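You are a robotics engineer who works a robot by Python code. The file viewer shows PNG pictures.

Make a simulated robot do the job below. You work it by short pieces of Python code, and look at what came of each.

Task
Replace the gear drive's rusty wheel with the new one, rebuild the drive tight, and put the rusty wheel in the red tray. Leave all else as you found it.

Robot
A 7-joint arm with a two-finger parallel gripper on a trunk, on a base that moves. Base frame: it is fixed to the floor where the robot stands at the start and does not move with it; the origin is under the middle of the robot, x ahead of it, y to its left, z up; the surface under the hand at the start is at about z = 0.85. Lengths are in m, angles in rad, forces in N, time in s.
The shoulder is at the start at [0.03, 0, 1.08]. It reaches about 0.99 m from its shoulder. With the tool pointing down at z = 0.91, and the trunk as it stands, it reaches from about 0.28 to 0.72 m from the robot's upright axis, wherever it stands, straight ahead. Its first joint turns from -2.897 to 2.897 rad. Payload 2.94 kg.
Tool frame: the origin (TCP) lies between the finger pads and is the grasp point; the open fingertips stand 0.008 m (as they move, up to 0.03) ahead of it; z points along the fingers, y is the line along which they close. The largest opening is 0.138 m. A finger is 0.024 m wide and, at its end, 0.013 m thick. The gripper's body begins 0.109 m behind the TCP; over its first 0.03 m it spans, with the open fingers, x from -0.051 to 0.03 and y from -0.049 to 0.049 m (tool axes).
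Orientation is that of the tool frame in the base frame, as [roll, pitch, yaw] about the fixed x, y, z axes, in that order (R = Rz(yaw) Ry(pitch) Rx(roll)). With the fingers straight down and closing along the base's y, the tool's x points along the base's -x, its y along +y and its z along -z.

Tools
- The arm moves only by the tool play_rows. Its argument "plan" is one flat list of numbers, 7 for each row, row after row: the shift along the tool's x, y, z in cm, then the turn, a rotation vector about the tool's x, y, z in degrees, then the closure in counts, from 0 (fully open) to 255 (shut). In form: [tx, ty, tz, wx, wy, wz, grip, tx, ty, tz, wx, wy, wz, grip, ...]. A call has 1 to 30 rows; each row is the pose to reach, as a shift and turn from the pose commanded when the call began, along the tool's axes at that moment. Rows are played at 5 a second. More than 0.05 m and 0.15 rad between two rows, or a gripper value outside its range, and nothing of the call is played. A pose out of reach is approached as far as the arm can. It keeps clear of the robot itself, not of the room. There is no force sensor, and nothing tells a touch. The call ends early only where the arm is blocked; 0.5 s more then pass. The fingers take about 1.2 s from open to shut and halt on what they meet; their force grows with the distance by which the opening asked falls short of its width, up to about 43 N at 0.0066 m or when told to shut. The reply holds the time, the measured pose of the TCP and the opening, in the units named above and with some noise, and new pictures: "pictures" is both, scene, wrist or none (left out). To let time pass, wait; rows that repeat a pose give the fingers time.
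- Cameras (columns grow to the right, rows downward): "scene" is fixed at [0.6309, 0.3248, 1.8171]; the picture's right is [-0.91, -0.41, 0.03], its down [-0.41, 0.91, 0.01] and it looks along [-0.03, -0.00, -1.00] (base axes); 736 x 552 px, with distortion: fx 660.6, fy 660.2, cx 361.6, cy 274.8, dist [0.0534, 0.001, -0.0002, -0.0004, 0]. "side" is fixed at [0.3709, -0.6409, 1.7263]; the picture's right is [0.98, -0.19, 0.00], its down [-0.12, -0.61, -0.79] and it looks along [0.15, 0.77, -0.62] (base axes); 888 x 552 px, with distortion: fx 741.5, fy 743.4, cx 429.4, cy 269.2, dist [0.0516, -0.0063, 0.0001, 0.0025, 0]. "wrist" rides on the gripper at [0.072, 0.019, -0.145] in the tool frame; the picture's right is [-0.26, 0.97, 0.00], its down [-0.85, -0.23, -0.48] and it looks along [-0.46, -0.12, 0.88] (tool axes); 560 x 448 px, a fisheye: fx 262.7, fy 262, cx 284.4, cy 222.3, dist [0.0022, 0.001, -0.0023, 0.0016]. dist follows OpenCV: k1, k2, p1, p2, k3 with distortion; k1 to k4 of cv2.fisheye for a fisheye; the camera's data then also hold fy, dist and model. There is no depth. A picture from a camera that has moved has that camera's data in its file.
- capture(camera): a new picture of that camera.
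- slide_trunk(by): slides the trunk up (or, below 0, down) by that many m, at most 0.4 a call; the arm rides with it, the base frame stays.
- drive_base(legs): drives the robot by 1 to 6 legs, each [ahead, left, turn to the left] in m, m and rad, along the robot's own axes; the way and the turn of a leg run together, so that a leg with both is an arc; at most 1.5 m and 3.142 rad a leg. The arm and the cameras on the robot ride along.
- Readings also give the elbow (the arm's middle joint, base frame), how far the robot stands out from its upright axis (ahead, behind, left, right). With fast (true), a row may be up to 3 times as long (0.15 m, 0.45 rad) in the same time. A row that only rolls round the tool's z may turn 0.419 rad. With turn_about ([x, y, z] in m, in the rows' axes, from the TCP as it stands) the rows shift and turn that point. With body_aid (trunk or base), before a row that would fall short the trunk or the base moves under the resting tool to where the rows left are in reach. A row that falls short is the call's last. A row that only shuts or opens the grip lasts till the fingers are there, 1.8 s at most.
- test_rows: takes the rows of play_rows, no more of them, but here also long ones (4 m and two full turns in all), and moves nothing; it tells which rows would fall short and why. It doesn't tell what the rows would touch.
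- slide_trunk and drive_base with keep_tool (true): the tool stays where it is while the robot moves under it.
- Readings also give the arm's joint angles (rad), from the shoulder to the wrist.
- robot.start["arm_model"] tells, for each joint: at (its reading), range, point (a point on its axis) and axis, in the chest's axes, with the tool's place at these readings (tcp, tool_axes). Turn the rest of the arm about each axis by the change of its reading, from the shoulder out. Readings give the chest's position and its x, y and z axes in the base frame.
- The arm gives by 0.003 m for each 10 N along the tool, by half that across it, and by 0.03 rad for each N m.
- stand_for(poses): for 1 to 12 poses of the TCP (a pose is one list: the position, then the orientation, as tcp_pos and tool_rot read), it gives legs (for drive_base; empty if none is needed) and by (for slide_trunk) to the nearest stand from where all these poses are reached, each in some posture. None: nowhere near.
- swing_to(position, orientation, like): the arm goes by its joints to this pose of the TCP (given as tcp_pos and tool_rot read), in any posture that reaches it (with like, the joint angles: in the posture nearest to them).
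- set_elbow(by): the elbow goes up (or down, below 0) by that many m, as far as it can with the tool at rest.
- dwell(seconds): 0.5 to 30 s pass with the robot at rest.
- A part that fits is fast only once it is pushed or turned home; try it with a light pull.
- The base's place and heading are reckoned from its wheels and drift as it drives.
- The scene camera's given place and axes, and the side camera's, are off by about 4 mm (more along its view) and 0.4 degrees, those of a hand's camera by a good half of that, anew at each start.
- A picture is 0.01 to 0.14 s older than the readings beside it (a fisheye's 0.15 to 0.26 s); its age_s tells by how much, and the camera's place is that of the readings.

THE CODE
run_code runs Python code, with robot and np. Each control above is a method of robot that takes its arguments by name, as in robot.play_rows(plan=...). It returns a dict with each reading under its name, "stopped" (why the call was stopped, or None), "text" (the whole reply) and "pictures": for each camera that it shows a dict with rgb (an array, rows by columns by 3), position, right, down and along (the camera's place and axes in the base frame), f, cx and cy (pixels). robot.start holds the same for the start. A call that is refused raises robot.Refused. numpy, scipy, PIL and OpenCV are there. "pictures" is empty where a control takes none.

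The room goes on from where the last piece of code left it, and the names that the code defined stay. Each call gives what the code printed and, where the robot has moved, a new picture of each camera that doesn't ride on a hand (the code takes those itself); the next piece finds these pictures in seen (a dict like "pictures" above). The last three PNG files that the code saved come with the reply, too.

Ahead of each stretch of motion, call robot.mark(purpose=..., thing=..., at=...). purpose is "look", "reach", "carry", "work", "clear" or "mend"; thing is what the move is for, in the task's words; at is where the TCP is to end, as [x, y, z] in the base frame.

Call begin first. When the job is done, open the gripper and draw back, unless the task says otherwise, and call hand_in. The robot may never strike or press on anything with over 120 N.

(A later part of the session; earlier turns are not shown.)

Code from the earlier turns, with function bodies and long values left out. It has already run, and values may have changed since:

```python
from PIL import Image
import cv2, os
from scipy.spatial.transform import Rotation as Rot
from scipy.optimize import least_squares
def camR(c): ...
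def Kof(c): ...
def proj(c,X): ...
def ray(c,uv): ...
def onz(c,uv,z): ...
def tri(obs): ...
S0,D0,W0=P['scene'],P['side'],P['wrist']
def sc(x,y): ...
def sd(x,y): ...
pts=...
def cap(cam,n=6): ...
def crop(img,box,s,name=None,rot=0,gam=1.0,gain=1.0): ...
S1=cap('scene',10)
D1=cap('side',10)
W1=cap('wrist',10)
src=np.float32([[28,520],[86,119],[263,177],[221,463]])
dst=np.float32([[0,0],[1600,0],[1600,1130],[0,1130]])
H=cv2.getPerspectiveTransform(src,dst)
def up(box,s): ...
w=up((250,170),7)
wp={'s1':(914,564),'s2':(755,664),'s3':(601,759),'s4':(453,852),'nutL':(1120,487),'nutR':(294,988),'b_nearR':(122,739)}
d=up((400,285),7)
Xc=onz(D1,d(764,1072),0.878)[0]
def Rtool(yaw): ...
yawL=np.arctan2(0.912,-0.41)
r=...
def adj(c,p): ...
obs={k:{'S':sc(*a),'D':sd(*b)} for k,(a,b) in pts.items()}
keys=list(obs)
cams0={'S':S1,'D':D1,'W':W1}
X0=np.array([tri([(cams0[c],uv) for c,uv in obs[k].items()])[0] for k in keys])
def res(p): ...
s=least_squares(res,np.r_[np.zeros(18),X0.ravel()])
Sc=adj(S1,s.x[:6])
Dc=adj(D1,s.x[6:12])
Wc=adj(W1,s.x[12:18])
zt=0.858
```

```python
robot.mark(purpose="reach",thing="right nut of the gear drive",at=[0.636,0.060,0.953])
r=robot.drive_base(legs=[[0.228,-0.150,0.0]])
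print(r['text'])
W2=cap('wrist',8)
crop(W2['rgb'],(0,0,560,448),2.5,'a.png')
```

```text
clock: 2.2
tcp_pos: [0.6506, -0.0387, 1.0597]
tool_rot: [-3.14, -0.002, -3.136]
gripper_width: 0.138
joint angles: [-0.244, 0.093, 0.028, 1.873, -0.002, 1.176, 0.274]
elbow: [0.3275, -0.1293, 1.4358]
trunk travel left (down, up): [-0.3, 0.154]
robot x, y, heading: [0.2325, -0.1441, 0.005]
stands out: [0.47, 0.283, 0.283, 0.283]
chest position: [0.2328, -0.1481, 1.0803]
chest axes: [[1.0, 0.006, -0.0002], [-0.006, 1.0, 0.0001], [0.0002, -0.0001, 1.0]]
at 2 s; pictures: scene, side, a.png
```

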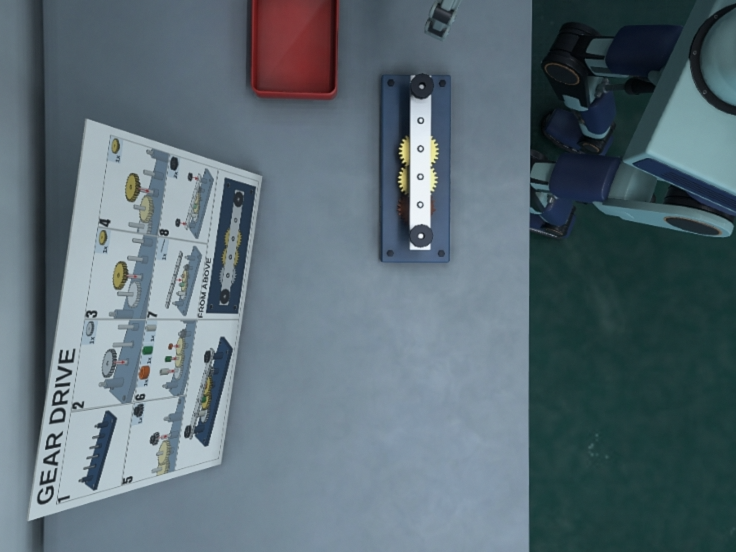

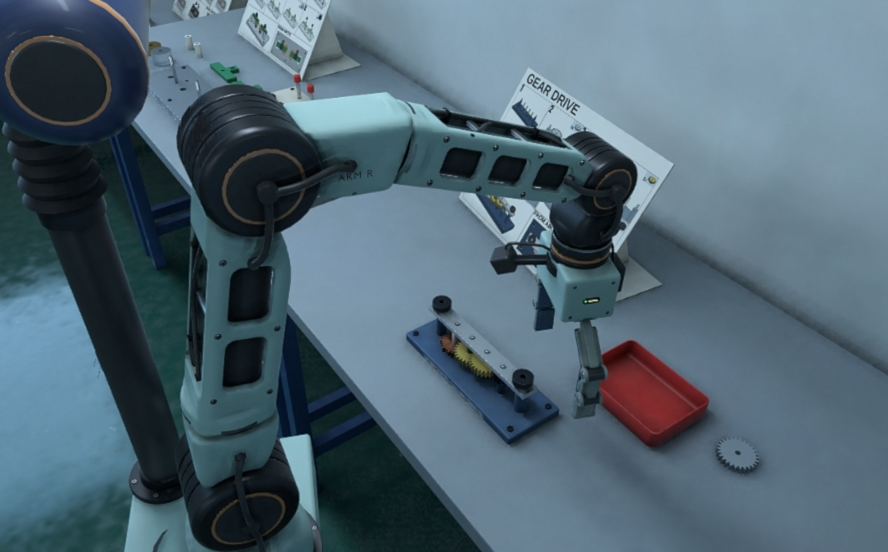

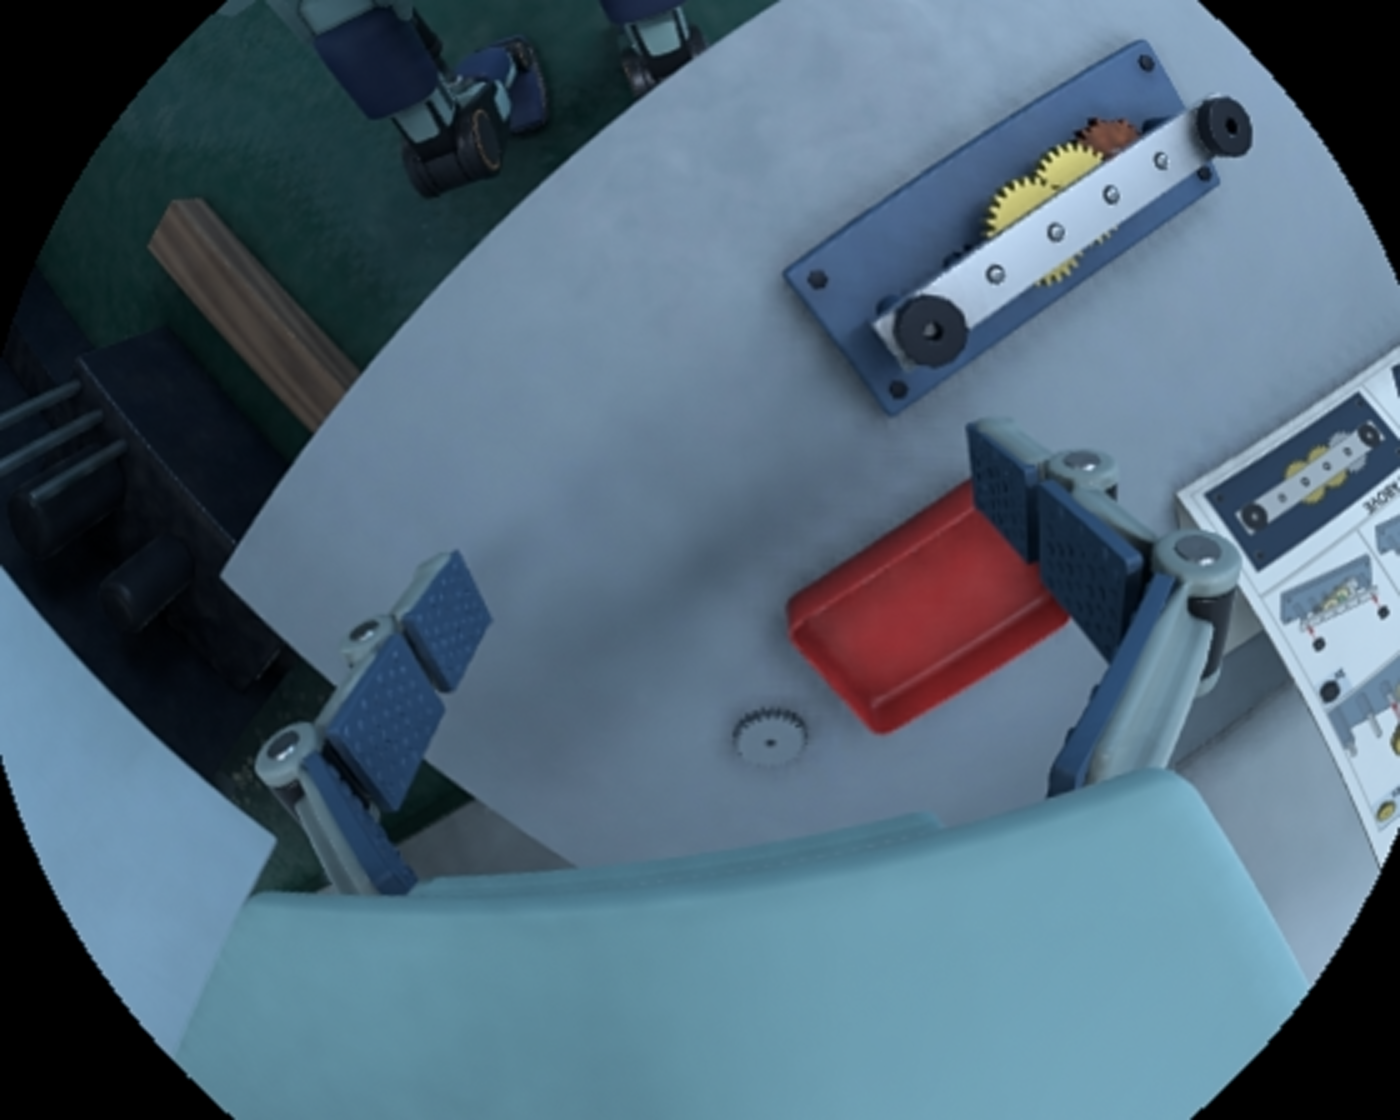

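```python
rs=[robot.capture(camera='wrist')['pictures']['wrist'] for _ in range(12)]
print(np.array([np.r_[c['position'],c['right'],c['along']] for c in rs]))
print(repr(rs[0]['position']), rs[0]['position'].tolist(), r['tcp_pos'], r['tool_rot'])
def Rof(r): return Rot.from_euler('xyz',r['tool_rot']).as_matrix()
# mount from start reading
for rr,c in [(robot.start,W0),(r,W2)]:
    R=Rof(rr); print(R.T@(c['position']-np.array(rr['tcp_pos'])), (camR(c)@R).ravel())
```

```text
[[ 0.5794 -0.0189  1.2043  0.2562  0.9666 -0.0005  0.4593 -0.1222 -0.8799]
 [ 0.5794 -0.0189  1.2043  0.2562  0.9666 -0.0005  0.4593 -0.1222 -0.8799]
 [ 0.5794 -0.0189  1.2043  0.2562  0.9666 -0.0005  0.4593 -0.1222 -0.8799]
 [ 0.5794 -0.0189  1.2043  0.2562  0.9666 -0.0005  0.4593 -0.1222 -0.8799]
 [ 0.5794 -0.0189  1.2043  0.2562  0.9666 -0.0005  0.4593 -0.1222 -0.8799]
 [ 0.5794 -0.0189  1.2043  0.2562  0.9666 -0.0005  0.4593 -0.1222 -0.8799]
 [ 0.5794 -0.0189  1.2043  0.2562  0.9666 -0.0005  0.4593 -0.1222 -0.8799]
 [ 0.5794 -0.0189  1.2043  0.2562  0.9666 -0.0005  0.4593 -0.1222 -0.8799]
 [ 0.5794 -0.0189  1.2043  0.2562  0.9666 -0.0005  0.4593 -0.1222 -0.8799]
 [ 0.5794 -0.0189  1.2043  0.2562  0.9666 -0.0005  0.4593 -0.1222 -0.8799]
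 [ 0.5794 -0.0189  1.2043  0.2562  0.9666 -0.0005  0.4593 -0.1222 -0.8799]
 [ 0.5794 -0.0189  1.2043  0.2562  0.9666 -0.0005  0.4593 -0.1222 -0.8799]]
array([ 0.5794, -0.0189,  1.2043]) [0.5794, -0.0189, 1.2043] [0.6506, -0.0387, 1.0597] [-3.14, -0.002, -3.136]
[ 0.0726  0.0186 -0.1446] [-0.263   0.9648 -0.0004 -0.8487 -0.2316 -0.4755 -0.4589 -0.1247  0.8797]
[ 0.0714  0.02   -0.1445] [-0.2616  0.9652 -0.0016 -0.8483 -0.2307 -0.4766 -0.4603 -0.1234  0.8791]
at 2 s; pictures: none, as the robot has not moved
```

```python
cmd={'p':np.array([0.651,-0.038,1.060]),'yaw':np.pi+0.0055,'g':0}
LOG=[]
def rows_for(wps):
    R0=Rtool(cmd['yaw']); plan=[]
    for p,yaw,g in wps:
        t=R0.T@(np.array(p)-cmd['p'])*100
        plan+=[float(t[0]),float(t[1]),float(t[2]),0.0,0.0,float(-np.degrees(yaw-cmd['yaw'])),float(g)]
    return plan
def play(wps,pictures=None,quiet=False,**kw):
    plan=rows_for(wps)
    r=robot.play_rows(plan=plan,**({'pictures':pictures} if pictures else {}),**kw)
    cmd['p']=np.array(wps[-1][0],float); cmd['yaw']=wps[-1][1]; cmd['g']=wps[-1][2]
    LOG.append((dict(cmd),r))
    dy=(r['tool_rot'][2]-cmd['yaw']+np.pi)%(2*np.pi)-np.pi
    if not quiet or r['stopped']:
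        print('t',r['clock'],'cmd',cmd['p'],'yaw %.3f g %d'%(cmd['yaw'],cmd['g']),'err mm',np.round((np.array(r['tcp_pos'])-cmd['p'])*1000,1),'rp',r['tool_rot'][:2],'dyaw %.3f'%dy,'w',r['gripper_width'],'j7',r['joint angles'][6],'STOP' if r['stopped'] else '',r['stopped'] or '')
    return r
def line(p,yaw=None,g=None,step=0.035,astep=0.14,n=None,start=None):
    p0,y0,g0=start if start is not None else (cmd['p'],cmd['yaw'],cmd['g'])
    p=np.array(p,float); p0=np.array(p0,float); yaw=y0 if yaw is None else yaw; g=g0 if g is None else g
    if n is None: n=max(1,int(np.ceil(np.linalg.norm(p-p0)/step-1e-9)),int(np.ceil(abs(yaw-y0)/astep-1e-9)))
    return [(p0+(p-p0)*i/n,y0+(yaw-y0)*i/n,g0+(g-g0)*i/n) for i in range(1,n+1)]
V={}
def look(name,n=5):
    c=cap('wrist',n); c['cmd']=dict(cmd); c['last']=LOG[-1][1] if LOG else None; V[name]=c; return c
V['w2']=W2
robot.mark(purpose="reach",thing="right nut of the gear drive",at=[0.636,0.060,0.953])
r=play(line([0.640,0.035,1.02],np.pi-1.15,120)); look('w3')
r=play(line([0.636,0.060,0.99],0.82,160)); look('w4')
print(r['text'])
crop(V['w3']['rgb'],(0,0,560,448),2.5,'a.png');crop(V['w4']['rgb'],(0,0,560,448),2.5,'b.png')
```

```text
t 4.4 cmd [0.64  0.035 1.02 ] yaw 1.992 g 120 err mm [-0.7  0.5 -0.1] rp [-3.14, 0.002] dyaw -0.004 w 0.0724 j7 1.616  
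t 6.7 cmd [0.636 0.06  0.99 ] yaw 0.820 g 160 err mm [ 1.2  1.1 -0.5] rp [3.14, 0.004] dyaw 0.003 w 0.0514 j7 2.812  
clock: 6.7
tcp_pos: [0.6372, 0.0611, 0.9895]
tool_rot: [3.14, 0.004, 0.823]
gripper_width: 0.0514
joint angles: [-0.579, 0.23, -0.084, 1.913, 0.019, 1.002, 2.812]
elbow: [0.3612, -0.0864, 1.4217]
joints allow a turn about the tool's z of: [0.175, -6.283]
trunk travel left (down, up): [-0.3, 0.154]
robot x, y, heading: [0.2335, -0.1504, 0.004]
stands out: [0.491, 0.283, 0.283, 0.283]
chest position: [0.2332, -0.1484, 1.0803]
chest axes: [[1.0, 0.006, -0.0001], [-0.006, 1.0, 0.0], [0.0001, 0.0, 1.0]]
at 7 s; pictures: scene, side, a.png, b.png
```

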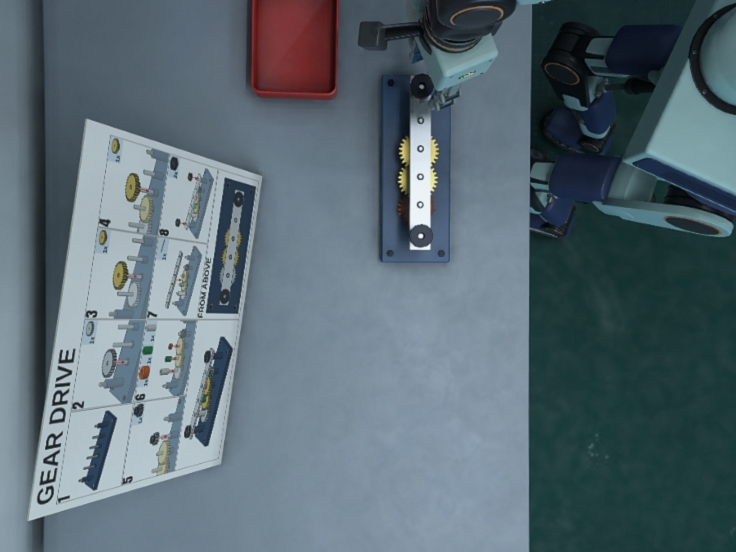

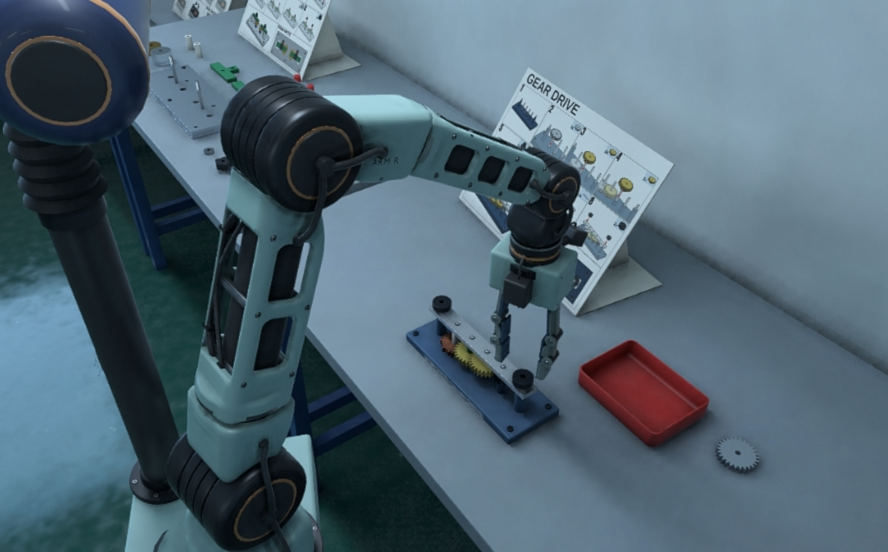

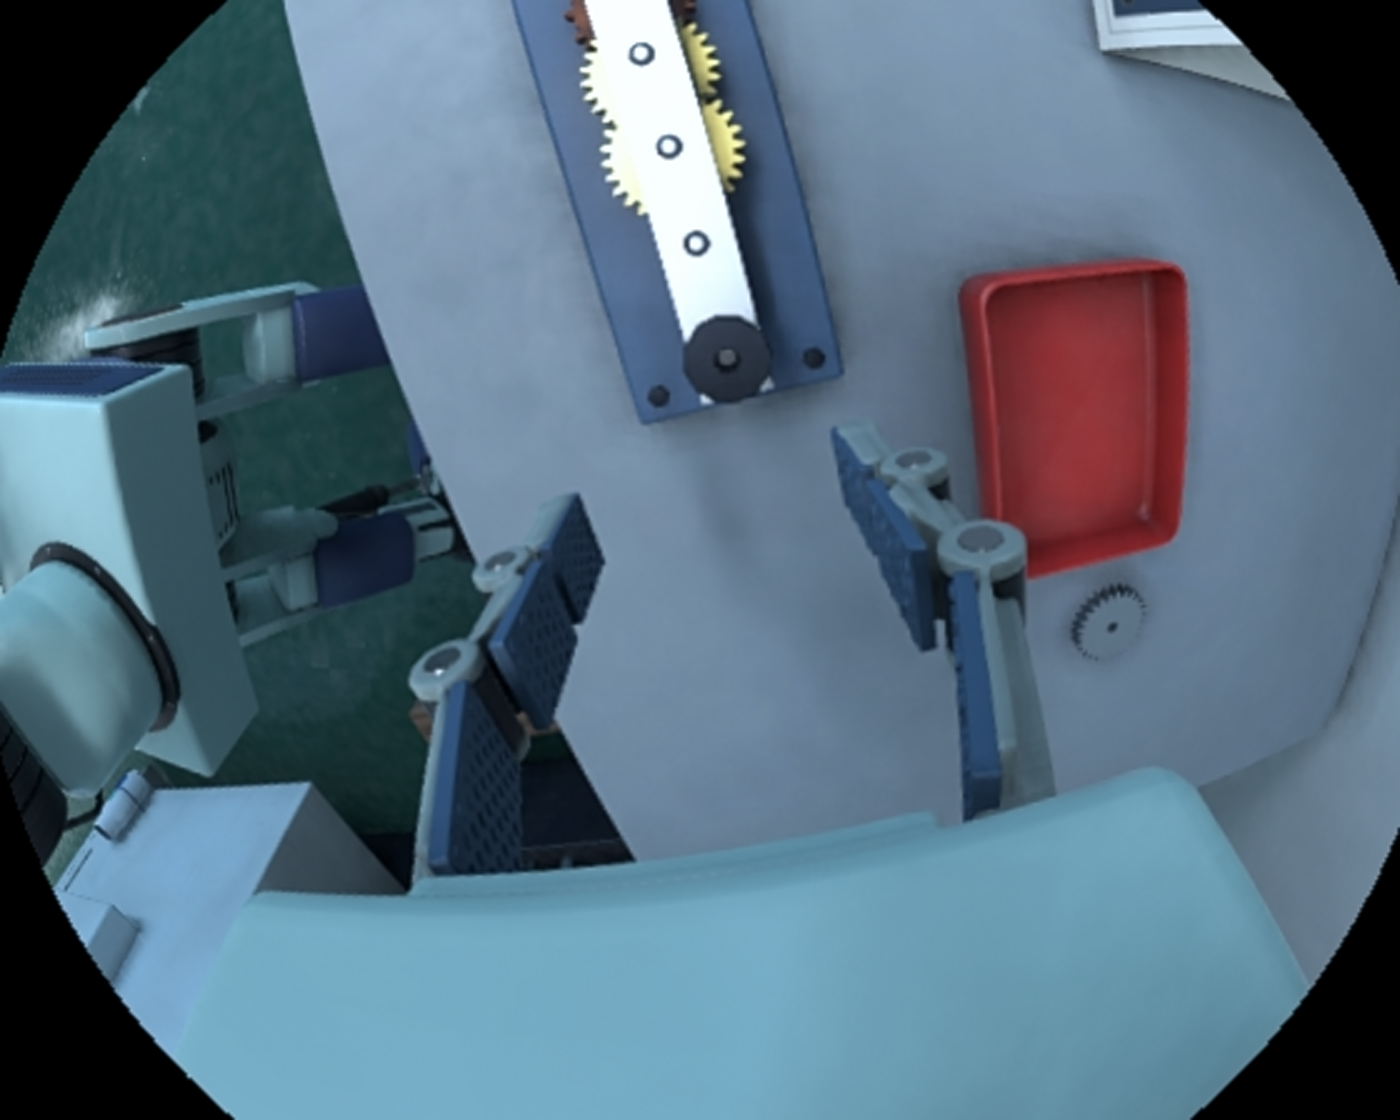

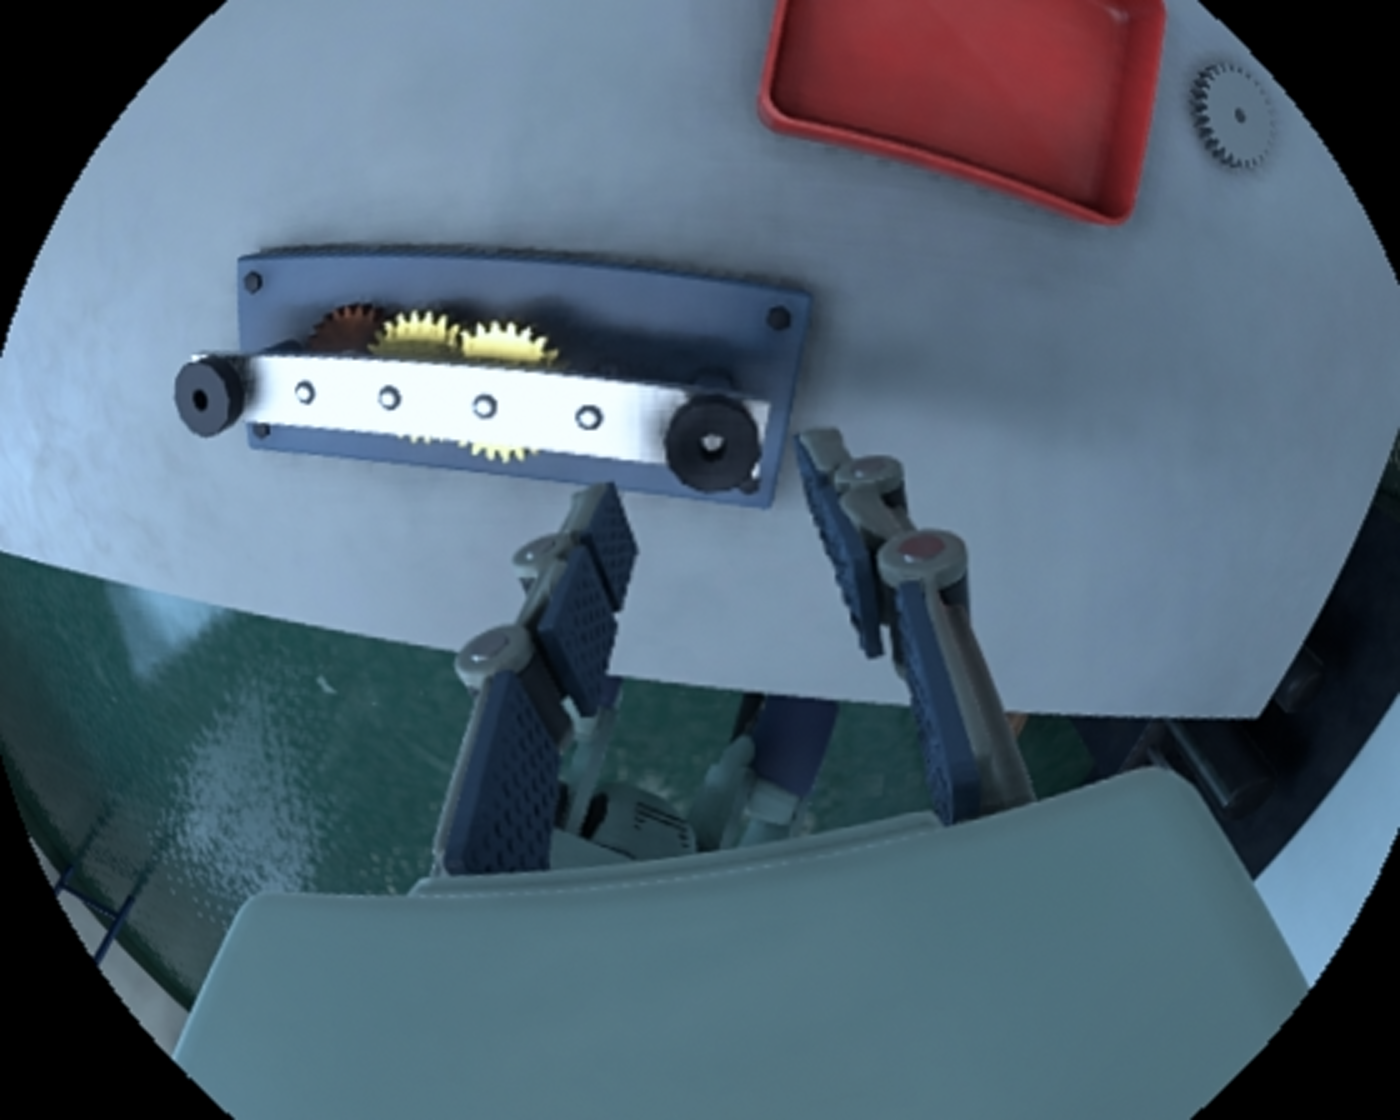

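```python
from scipy import ndimage as ndi
from scipy.optimize import minimize
def samp(c,X,gray=True):
    uv=proj(c,X.reshape(-1,3)); im=c['rgb'].astype(np.float32)
    if gray:
        if '_g' not in c: c['_g']=ndi.spline_filter(im.mean(2),3)
        return ndi.map_coordinates(c['_g'],[uv[:,1],uv[:,0]],order=3,prefilter=False,mode='nearest').reshape(X.shape[:-1])
    return np.stack([ndi.map_coordinates(im[...,k],[uv[:,1],uv[:,0]],order=3,mode='nearest') for k in range(3)],-1).reshape(X.shape[:-1]+(3,))
def center(c,uv,z,r0,r1):
    X0=onz(c,uv,z)[0]; rr=np.linspace(r0,r1,12); th=np.linspace(0,2*np.pi,48,endpoint=False)
    G=np.stack([rr[:,None]*np.cos(th),rr[:,None]*np.sin(th),0*rr[:,None]*th],-1)
    def f(d):
        v=samp(c,X0+np.r_[d*1e-3,0]+G); return (v-v.mean(1,keepdims=True)).var()/ (v.var()+1)
    s=minimize(f,[0,0],method='Nelder-Mead',options=dict(xatol=.01,fatol=1e-6,initial_simplex=[[0,0],[.4,0],[0,.4]]))
    return proj(c,X0+np.r_[s.x*1e-3,0])[0], s.x
q=up((0,0),2.5)
man={'w2':{'s1':(1161,160),'s2':(1111,194),'s3':(1056,232),'s4':(995,274),'nutR':(933,330),'nutL':(1231,127),'bNR':(817,279),'bFR':(898,389),'bNL':(1146,63),'new':(770,743)},
'w3':{'s2':(641,53),'s3':(669,146),'s4':(696,243),'nutR':(727,359),'bNR':(659,396),'bFR':(814,357),'new':(1112,627)},
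'w4':{'s1':(305,392),'s2':(389,398),'s3':(485,406),'s4':(589,417),'nutR':(712,446),'nutL':(200,400),'bFR':(779,318),'bFL':(253,282),'new':(1240,116)}}
ZR={'s':(0.919,0.0035,0.0065),'nut':(0.935,0.003,0.008),'b':(0.867,0.002,0.007),'new':(0.863,0.001,0.007)}
def kind(k): return 'nut' if k.startswith('nut') else 'new' if k=='new' else k[0]
OBS={}
for v in man:
    OBS[v]={}
    for k,p_ in man[v].items():
        uv,dd=center(V[v],q(*p_),*ZR[kind(k)]); 
        OBS[v][k]=uv if kind(k)!='nut' else np.array(q(*p_))
        print(v,k,uv,dd)
def BA(views,verbose=True,sp=0.0005,sr=0.002):
    keys=sorted({k for v in views for k in OBS[v]})
    X0=np.array([np.mean([onz(V[v],OBS[v][k],ZR[kind(k)][0])[0] for v in views if k in OBS[v]],0) for k in keys])
    nv=len(views)
    def cams(p): return {v:adj(mount(V[v],p[:6]),p[6+6*i:12+6*i],True) for i,v in enumerate(views)}
    def res(p):
        cs=cams(p); X=dict(zip(keys,p[6+6*nv:].reshape(-1,3))); r=[]
        for v in views:
            for k,uv in OBS[v].items(): r+=list((proj(cs[v],X[k])[0]-uv)/(0.4 if kind(k) in('nut','b') else 0.2))
        r+=list(p[:3]/0.0025)+list(p[3:6]/0.004)
        for i in range(nv): r+=list(p[6+6*i:9+6*i]/sp)+list(p[9+6*i:12+6*i]/sr)
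        S=np.array([X['s%d'%i] for i in (1,2,3,4)]); r+=list(np.diff(S,2,axis=0).ravel()/0.0001)+list(np.diff(S[:,2])/0.00005)
        bs=[X[k][2] for k in keys if k[0]=='b']; r+=list(np.diff(bs)/0.0002)
        r.append((X['nutL'][2]-X['nutR'][2])/0.0003)
        return np.array(r)
    s=least_squares(res,np.r_[np.zeros(6+6*nv),X0.ravel()],x_scale=1e-3)
    cov=np.linalg.inv(s.jac.T@s.jac); sg=np.sqrt(np.diag(cov))
    X=dict(zip(keys,s.x[6+6*nv:].reshape(-1,3)))
    if verbose:
        print('cost',s.cost,'mount',s.x[:6],sg[:6])
        for i,v in enumerate(views): print(v,s.x[6+6*i:12+6*i])
        for j,k in enumerate(keys): print(k,X[k],sg[6+6*nv+3*j:9+6*nv+3*j]*1000)
    return s.x[:6],X,cams(s.x)
Rct=np.array([[-0.2623,0.965,-0.0005],[-0.8485,-0.2311,-0.476],[-0.4595,-0.1243,0.8794]]); u_,s_,v_=np.linalg.svd(Rct); Rct=u_@v_
pct=np.array([0.072,0.019,-0.1446])
def toolof(c):
    Rt=camR(c).T@Rct; return c['position']-Rt@pct,Rt
def mount(c,m):
    pt,Rt=toolof(c); c2=dict(c)
    c2['position']=pt+Rt@(pct+m[:3]); R=Rct@Rot.from_rotvec(m[3:6]).as_matrix().T@Rt.T
    c2['right'],c2['down'],c2['along']=R; c2['pt']=pt; c2['Rt']=Rt; return c2
def adj(c,p,about_tcp=False):
    c2=dict(c); Q=Rot.from_rotvec(p[3:6]).as_matrix(); R=camR(c)@Q.T
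    if about_tcp:
        c2['position']=c['pt']+Q@(c['position']-c['pt'])+p[:3]; c2['pt']=c['pt']+p[:3]; c2['Rt']=Q@c['Rt']
    else: c2['position']=np.array(c['position'])+p[:3]
    c2['right'],c2['down'],c2['along']=R; return c2
for v in ['w2','w3','w4']:
    pt,Rt=toolof(V[v]); print(v,pt,Rot.from_matrix(Rt).as_euler('xyz'))
M,XW,CS=BA(['w2','w3','w4'])
```

```text
w2 s1 [463.8105  63.8887] [ 0.2324 -0.5239]
w2 s2 [443.9412  77.52  ] [ 0.253  -0.2844]
w2 s3 [421.7743  92.5843] [ 0.0555 -0.4554]
w2 s4 [397.653  109.2867] [-0.0235 -0.0558]
w2 nutR [371.6913 131.5964] [-0.3593 -1.3188]
w2 nutL [492.106  49.858] [-0.8259  0.2048]
w2 bNR [326.6938 111.7215] [0.5879 0.1194]
w2 bFR [358.778  155.3784] [ 0.0723 -0.1862]
w2 bNL [457.994   24.9494] [ 0.0854 -0.2242]
w2 new [307.7633 296.7127] [-0.4427  0.2085]
w3 s2 [256.2202  21.1356] [ 0.143  -0.2249]
w3 s3 [267.2647  58.2248] [-0.0135 -0.1217]
w3 s4 [278.1839  96.9728] [ 0.0851 -0.0566]
w3 nutR [290.4105 142.468 ] [-0.1993  0.7376]
w3 bNR [263.3369 158.2282] [ 0.0626 -0.1488]
w3 bFR [325.1548 142.958 ] [-0.0582 -0.566 ]
w3 new [444.5264 250.4222] [-0.0257  0.1503]
w4 s1 [121.6399 156.4713] [-0.005   0.0748]
w4 s2 [155.4379 158.6993] [ 0.2445 -0.0567]
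w4 s3 [193.6106 162.0914] [-0.0334  0.0769]
w4 s4 [235.2527 166.5652] [-0.0728  0.0079]
w4 nutR [284.4672 175.8571] [1.5967 1.0271]
w4 nutL [ 79.6442 159.5925] [0.0732 0.1002]
w4 bFR [311.3945 127.1698] [-0.1815 -0.2346]
w4 bFL [101.0326 112.3507] [ 0.2444 -0.1269]
w4 new [495.5513  45.8748] [0.0371 0.3499]
w2 [ 0.6514 -0.0376  1.0596] [-3.1408 -0.0012 -3.1352]
w3 [0.6388 0.0347 1.0209] [-3.1389  0.0024  1.9901]
w4 [0.6359 0.0599 0.9896] [-3.1406  0.0038  0.8232]
cost 9.796588916877864 mount [-0.0006 -0.0002  0.     -0.0014  0.002  -0.0007] [0.0013 0.0007 0.0025 0.0019 0.0025 0.0039]
w2 [-0.0002  0.      0.0001  0.0013  0.0007 -0.0033]
w3 [ 0.0002 -0.0002 -0.0002 -0.0006 -0.0001  0.0013]
w4 [-0.0001  0.0002  0.0001  0.0009  0.0002  0.0022]
bFL [0.5853 0.2811 0.8652] [1.5774 2.8893 4.0504]
bFR [0.6827 0.0576 0.8652] [0.5636 0.6465 4.0454]
bNL [0.5152 0.2504 0.8652] [1.9642 2.6775 4.0466]
bNR [0.6152 0.0275 0.8652] [0.7851 0.6242 4.0477]
new [ 0.9147 -0.0647  0.8636] [2.7402 1.4386 4.0421]
nutL [0.5581 0.2477 0.931 ] [1.6081 2.6206 3.6097]
nutR [0.6399 0.063  0.931 ] [0.5766 0.6499 3.6015]
s1 [0.5758 0.2079 0.9152] [1.315  2.0975 3.6736]
s2 [0.5914 0.1727 0.9152] [1.107  1.7164 3.673 ]
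s3 [0.6069 0.1375 0.9152] [0.9087 1.3441 3.6726]
s4 [0.6223 0.1024 0.9152] [0.7258 0.9872 3.6724]
at 7 s; pictures: none, as the robot has not moved
```

```python
def tile(ims,name,cols=None):
    cols=cols or len(ims); w_=max(i.width for i in ims); h_=max(i.height for i in ims); rows=(len(ims)+cols-1)//cols
    T=Image.new('RGB',(w_*cols,h_*rows))
    for i,im in enumerate(ims): T.paste(im,((i%cols)*w_,(i//cols)*h_))
    T.save(name)
from PIL import ImageDraw
def toolcam(m=None):
    m=M if m is None else m
    c=dict(V['w4']); c['position']=pct+m[:3]; c['right'],c['down'],c['along']=Rct@Rot.from_rotvec(m[3:6]).as_matrix().T; c.pop('_g',None); return c
tile([crop(V['w2']['rgb'],(160,205,220,265),10,gam=.8),crop(V['w2']['rgb'],(365,155,425,215),10,gam=.8),
      crop(V['w3']['rgb'],(200,180,260,240),10,gam=.8),crop(V['w3']['rgb'],(315,155,375,215),10,gam=.8),
      crop(V['w4']['rgb'],(215,180,275,240),10,gam=.8),crop(V['w4']['rgb'],(300,155,360,215),10,gam=.8)],'a.png',2)
crop(V['w3']['rgb'],(220,0,340,180),8,'b.png',gam=.7)
D4=cap('side',6); crop(D4['rgb'],(470,290,590,420),9,'c.png',gam=.7)
```

```text
at 7 s; pictures: a.png, b.png, c.png
```

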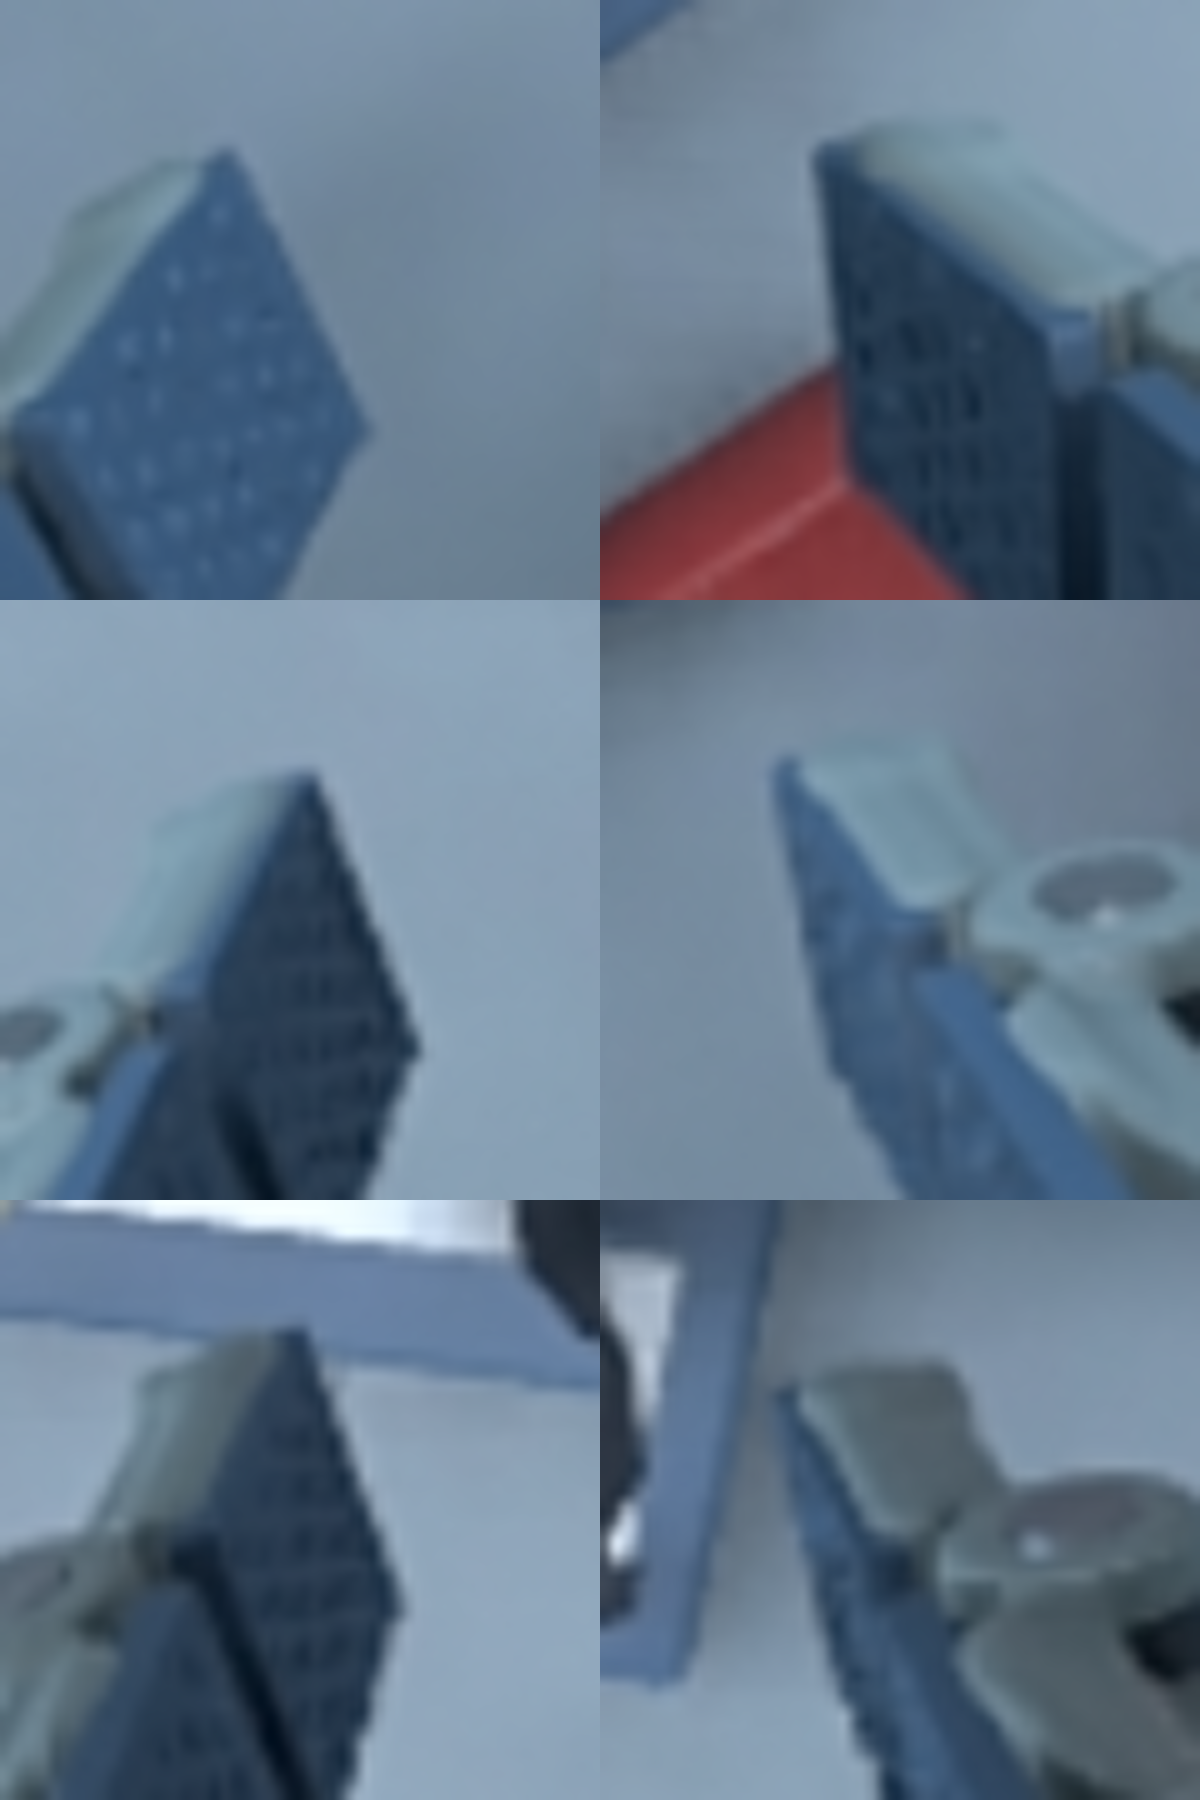

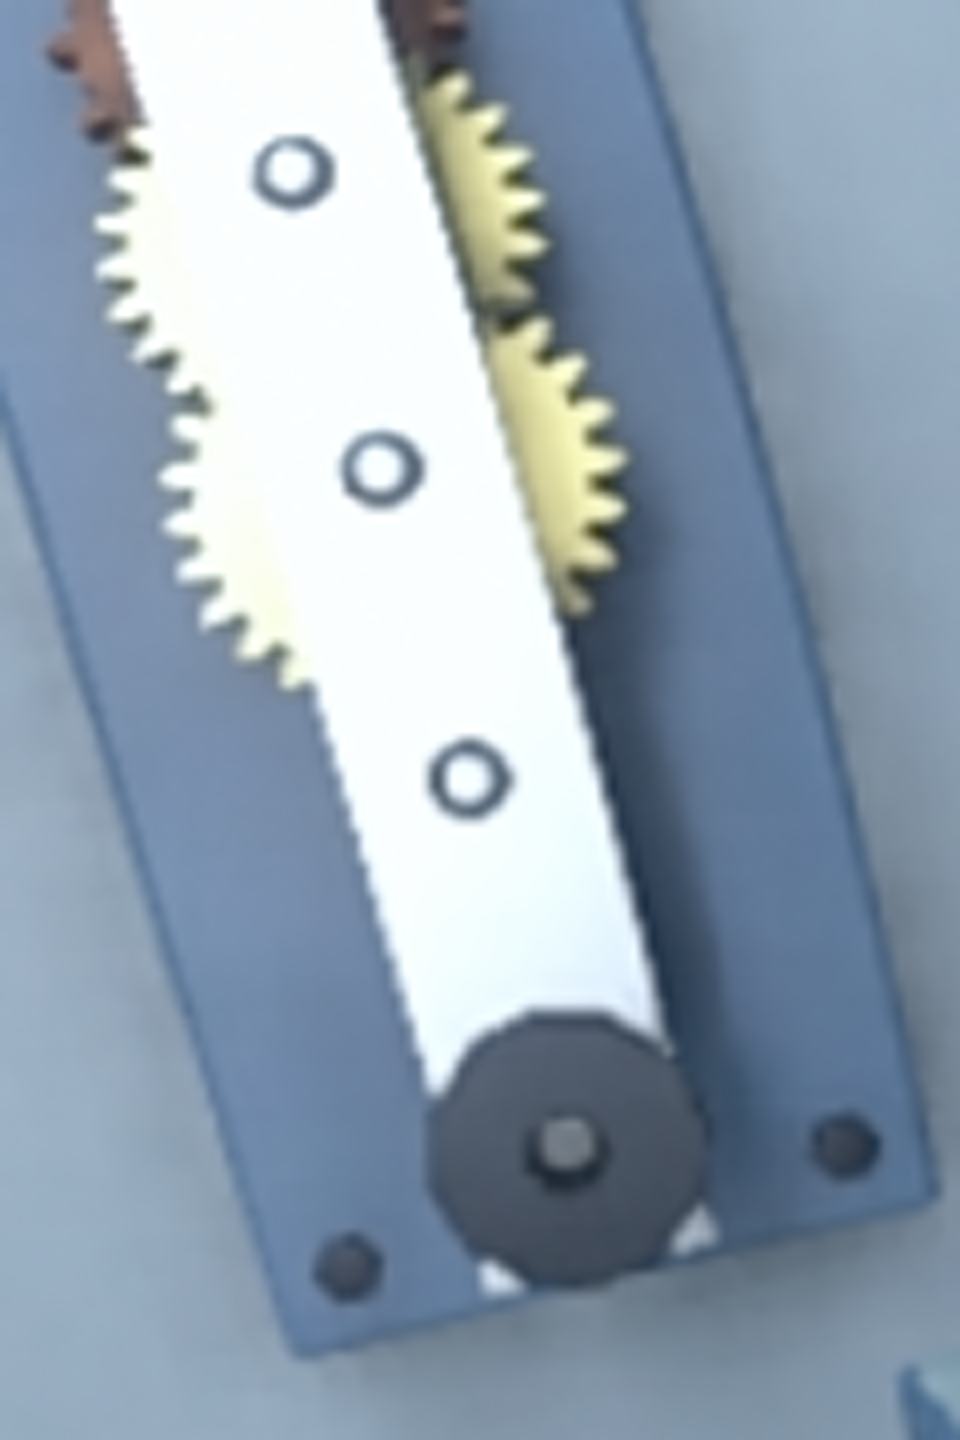

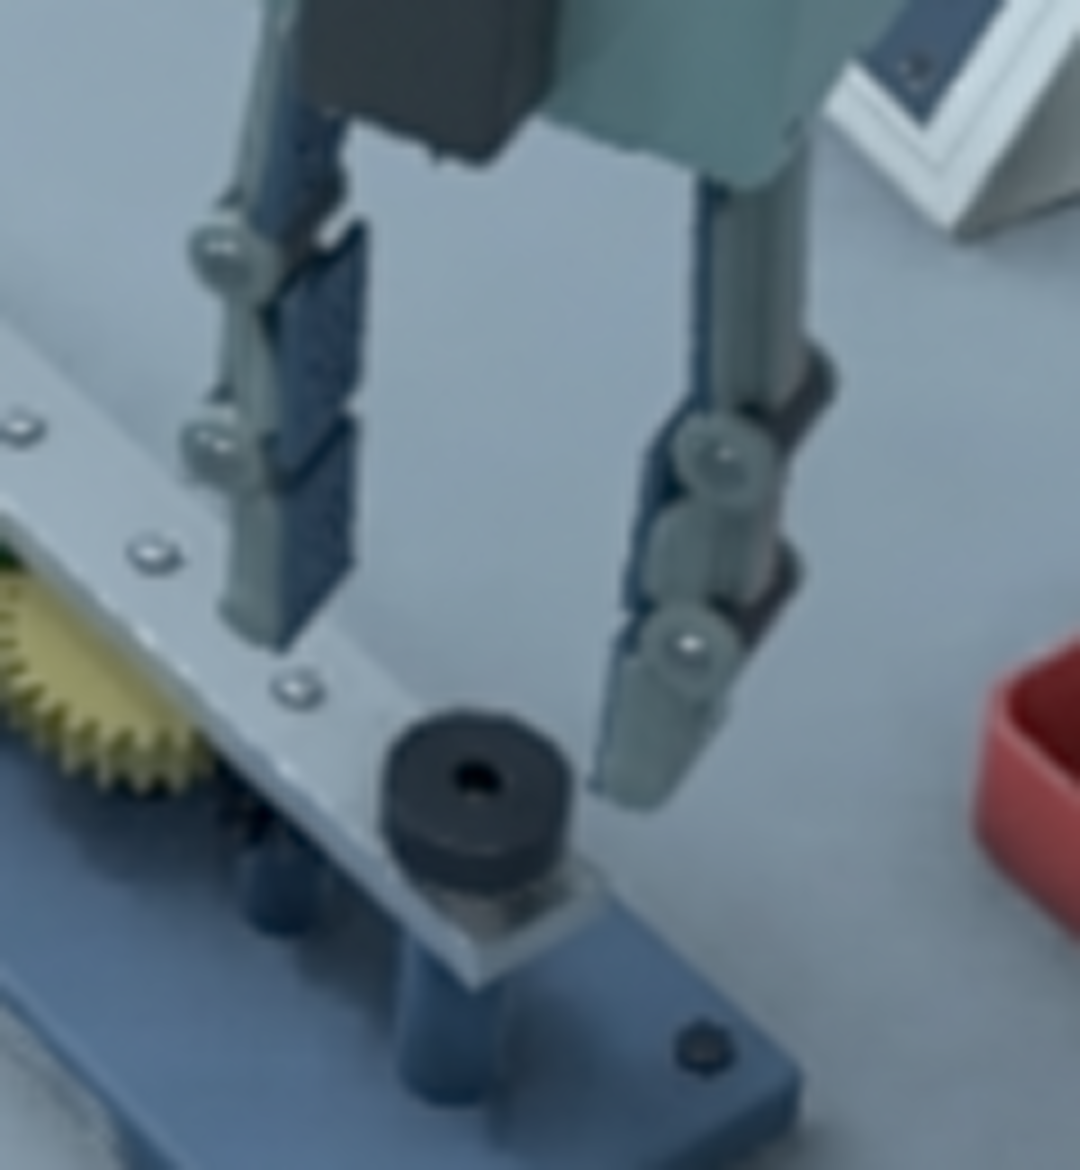

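```python
TIP={}
def t10(b,x,y): return up(b,10)(x,y)
TIP[0.138]=[t10((160,205),232,146),t10((160,205),373,430),t10((365,155),212,146),t10((365,155),248,478)]
TIP[0.0724]=[t10((200,180),315,170),t10((200,180),421,452),t10((315,155),172,162),t10((315,155),232,470)]
TIP[0.0514]=[t10((215,180),305,128),t10((215,180),405,410),t10((300,155),174,190),t10((300,155),240,500)]
tc=toolcam()
for w_,uvs in TIP.items():
    def f(p):
        X=[[p[1]+sx*p[3],p[2]+sy*w_/2,p[0]] for sx,sy in [(1,-1),(-1,-1),(1,1),(-1,1)]]
        return (proj(tc,X)-np.array(uvs)).ravel()
    s=least_squares(f,[0.02,0,0,0.012]); print(w_,s.x,np.round(s.fun,2))
    def f(p):
        X=[[p[1]+sx*0.012,p[2]+sy*p[3]/2,p[0]] for sx,sy in [(1,-1),(-1,-1),(1,1),(-1,1)]]
        return (proj(tc,X)-np.array(uvs)).ravel()
    s=least_squares(f,[0.02,0,0,w_]); print('   ',s.x,np.round(s.fun,2))
def rect(c,X0,half,res=0.0001,yaw=0):
    n=int(half/res); a=(np.arange(-n,n+1))*res
    ex=np.array([np.cos(yaw),np.sin(yaw),0]); ey=np.array([np.sin(yaw),-np.cos(yaw),0])
    G=np.array(X0)+a[None,:,None]*ex+a[:,None,None]*ey
    return samp(c,G,False)
def toim(a,gam=.75): return Image.fromarray((np.clip(a/255,0,1)**gam*255).astype(np.uint8))
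# teeth count of wheel 3 from w3
for z in [0.9,0.903]:
    X0=np.r_[XW['s3'][:2],z]; th=np.radians(np.arange(0,360,0.5))
    for rad in [0.025,0.026,0.027,0.028,0.029]:
        v=samp(CS['w3'],X0+rad*np.stack([np.cos(th),np.sin(th),0*th],-1),False); v=v[:,0]-v[:,2]
        m=(np.abs(np.cos(th-0.42))>0.75); v=(v-v[m].mean())*m
        print(z,rad,[(N,int(abs((v*np.exp(1j*N*th)).sum()))) for N in range(22,31)])
```

```text
0.138 [ 0.0072  0.0008 -0.      0.012 ] [ 0.24  0.45 -0.07  0.22 -0.05 -0.47 -0.09 -0.15]
    [ 0.0078  0.0006 -0.0001  0.1385] [ 0.24  0.45 -0.07  0.22 -0.05 -0.47 -0.09 -0.15]
0.0724 [0.0251 0.0013 0.0002 0.0118] [-0.14  0.01  0.15 -0.01 -0.12  0.06  0.12 -0.07]
    [ 0.0277  0.0003 -0.0001  0.0735] [-0.14  0.01  0.15 -0.01 -0.12  0.06  0.12 -0.07]
0.0514 [0.0255 0.0016 0.0003 0.0118] [-0.14 -0.16  0.17  0.26 -0.2   0.25  0.19 -0.34]
    [0.0285 0.0004 0.     0.0523] [-0.14 -0.16  0.17  0.26 -0.2   0.25  0.19 -0.34]
0.9 0.025 [(22, 38), (23, 684), (24, 1412), (25, 1417), (26, 2150), (27, 1270), (28, 1479), (29, 513), (30, 208)]
0.9 0.026 [(22, 139), (23, 778), (24, 1918), (25, 1537), (26, 2744), (27, 1415), (28, 1827), (29, 620), (30, 242)]
0.9 0.027 [(22, 238), (23, 788), (24, 1881), (25, 1382), (26, 2527), (27, 1241), (28, 1588), (29, 599), (30, 176)]
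0.9 0.028 [(22, 288), (23, 645), (24, 1403), (25, 962), (26, 1639), (27, 785), (28, 900), (29, 479), (30, 58)]
0.9 0.029 [(22, 268), (23, 445), (24, 795), (25, 511), (26, 665), (27, 266), (28, 225), (29, 336), (30, 39)]
0.903 0.025 [(22, 198), (23, 919), (24, 1195), (25, 1986), (26, 1910), (27, 1848), (28, 1312), (29, 727), (30, 150)]
0.903 0.026 [(22, 211), (23, 890), (24, 1649), (25, 2044), (26, 2285), (27, 2031), (28, 1450), (29, 911), (30, 161)]
0.903 0.027 [(22, 336), (23, 721), (24, 1644), (25, 1590), (26, 1965), (27, 1678), (28, 1099), (29, 884), (30, 129)]
0.903 0.028 [(22, 375), (23, 551), (24, 1217), (25, 902), (26, 1143), (27, 980), (28, 510), (29, 686), (30, 157)]
0.903 0.029 [(22, 315), (23, 417), (24, 696), (25, 409), (26, 372), (27, 342), (28, 184), (29, 438), (30, 142)]
at 7 s; pictures: none, as the robot has not moved
```

```python
def BA(views,verbose=True,sp=0.0005,sr=0.002,pitch=(0.038,0.0003)):
    keys=sorted({k for v in views for k in OBS[v]})
    X0=np.array([np.mean([onz(V[v],OBS[v][k],ZR[kind(k)][0])[0] for v in views if k in OBS[v]],0) for k in keys])
    nv=len(views); nt=len(TIP)
    def cams(p): return {v:adj(mount(V[v],p[:6]),p[6+6*i:12+6*i],True) for i,v in enumerate(views)}
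    o=6+6*nv; o2=o+3*len(keys)
    def res(p):
        cs=cams(p); X=dict(zip(keys,p[o:o2].reshape(-1,3))); r=[]
        for v in views:
            ks=list(OBS[v]); e=proj(cs[v],[X[k] for k in ks])-np.array([OBS[v][k] for k in ks])
            r+=list((e/np.array([[0.4 if kind(k) in('nut','b') else 0.2] for k in ks])).ravel())
        r+=list(p[:3]/0.0025)+list(p[3:6]/0.004)
        for i in range(nv): r+=list(p[6+6*i:9+6*i]/sp)+list(p[9+6*i:12+6*i]/sr)
        S=np.array([X['s%d'%i] for i in (1,2,3,4)]); r+=list(np.diff(S,2,axis=0).ravel()/0.0001)+list(np.diff(S[:,2])/0.00005)
        r.append((np.linalg.norm(S[3]-S[0])/3-pitch[0])/pitch[1])
        bs=[X[k][2] for k in keys if k[0]=='b']; r+=list(np.diff(bs)/0.0002)
        if 'nutL' in X and 'nutR' in X: r.append((X['nutL'][2]-X['nutR'][2])/0.0003)
        tc=toolcam(p[:6])
        for j,(w_,uvs) in enumerate(TIP.items()):
            z,ww=p[o2+2*j:o2+2*j+2]
            r+=list((proj(tc,[[sx*0.012,sy*ww/2,z] for sx,sy in [(1,-1),(-1,-1),(1,1),(-1,1)]])-np.array(uvs)).ravel()/0.35)
            r.append((ww-w_)/0.0007)
            if w_>0.137: r.append((z-0.008)/0.0005)
        return np.array(r)
    s=least_squares(res,np.r_[np.zeros(o),X0.ravel(),np.ravel([[0.02,w_] for w_ in TIP])],x_scale=1e-3)
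    cov=np.linalg.inv(s.jac.T@s.jac); sg=np.sqrt(np.diag(cov))
    X=dict(zip(keys,s.x[o:o2].reshape(-1,3)))
    if verbose:
        print('cost',s.cost,'mount',s.x[:6],sg[:6]); print('tips',s.x[o2:])
        for i,v in enumerate(views): print(v,s.x[6+6*i:12+6*i])
        for j,k in enumerate(keys): print(k,X[k],sg[o+3*j:o+3+3*j]*1000)
        print('pitch',np.linalg.norm(X['s4']-X['s1'])/3)
    return s.x[:6],X,cams(s.x)
M,XW,CS=BA(['w2','w3','w4'])
nR=XW['nutR'].copy()
r=play(line([nR[0],nR[1],0.954],step=0.015)); look('w5')
crop(V['w5']['rgb'],(0,0,560,448),2.5,'a.png'); crop(V['w5']['rgb'],(215,140,355,260),9,'b.png',gam=.7)
D5=cap('side',6); crop(D5['rgb'],(470,310,590,420),9,'c.png',gam=.7)
```

```text
cost 14.297031885510494 mount [-0.0013 -0.0005  0.0006 -0.0014  0.0022 -0.0033] [0.0005 0.0004 0.0007 0.0018 0.0022 0.0016]
tips [0.008  0.1381 0.0271 0.0729 0.0282 0.052 ]
w2 [-0.0002  0.0001 -0.      0.0012  0.0009 -0.0034]
w3 [ 0.0002 -0.0002 -0.0002 -0.0007 -0.0001  0.0013]
w4 [ 0.      0.      0.0002  0.0008 -0.      0.0023]
bFL [0.585  0.2792 0.8665] [0.9933 1.5714 1.705 ]
bFR [0.6824 0.0573 0.8665] [0.4924 0.4824 1.6932]
bNL [0.5155 0.2485 0.8665] [1.0639 1.5609 1.6961]
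bNR [0.6155 0.0272 0.8665] [0.5375 0.5394 1.6988]
new [ 0.9134 -0.0637  0.8648] [1.7114 0.9968 2.0576]
nutL [0.5582 0.2458 0.932 ] [0.7926 1.1052 1.2459]
nutR [0.6399 0.0626 0.932 ] [0.3912 0.4143 1.2299]
s1 [0.5759 0.2063 0.9163] [0.5833 0.7556 1.1748]
s2 [0.5914 0.1714 0.9163] [0.4993 0.6223 1.1739]
s3 [0.6069 0.1365 0.9163] [0.4314 0.5065 1.1736]
s4 [0.6224 0.1017 0.9163] [0.3844 0.4209 1.1738]
pitch 0.038148340125605446
t 7.9 cmd [0.6399 0.0626 0.954 ] yaw 0.820 g 160 err mm [-0.2  0.5  0.7] rp [3.14, 0.004] dyaw 0.002 w 0.0514 j7 2.808
at 8 s; pictures: scene, side, a.png, b.png, c.png
```

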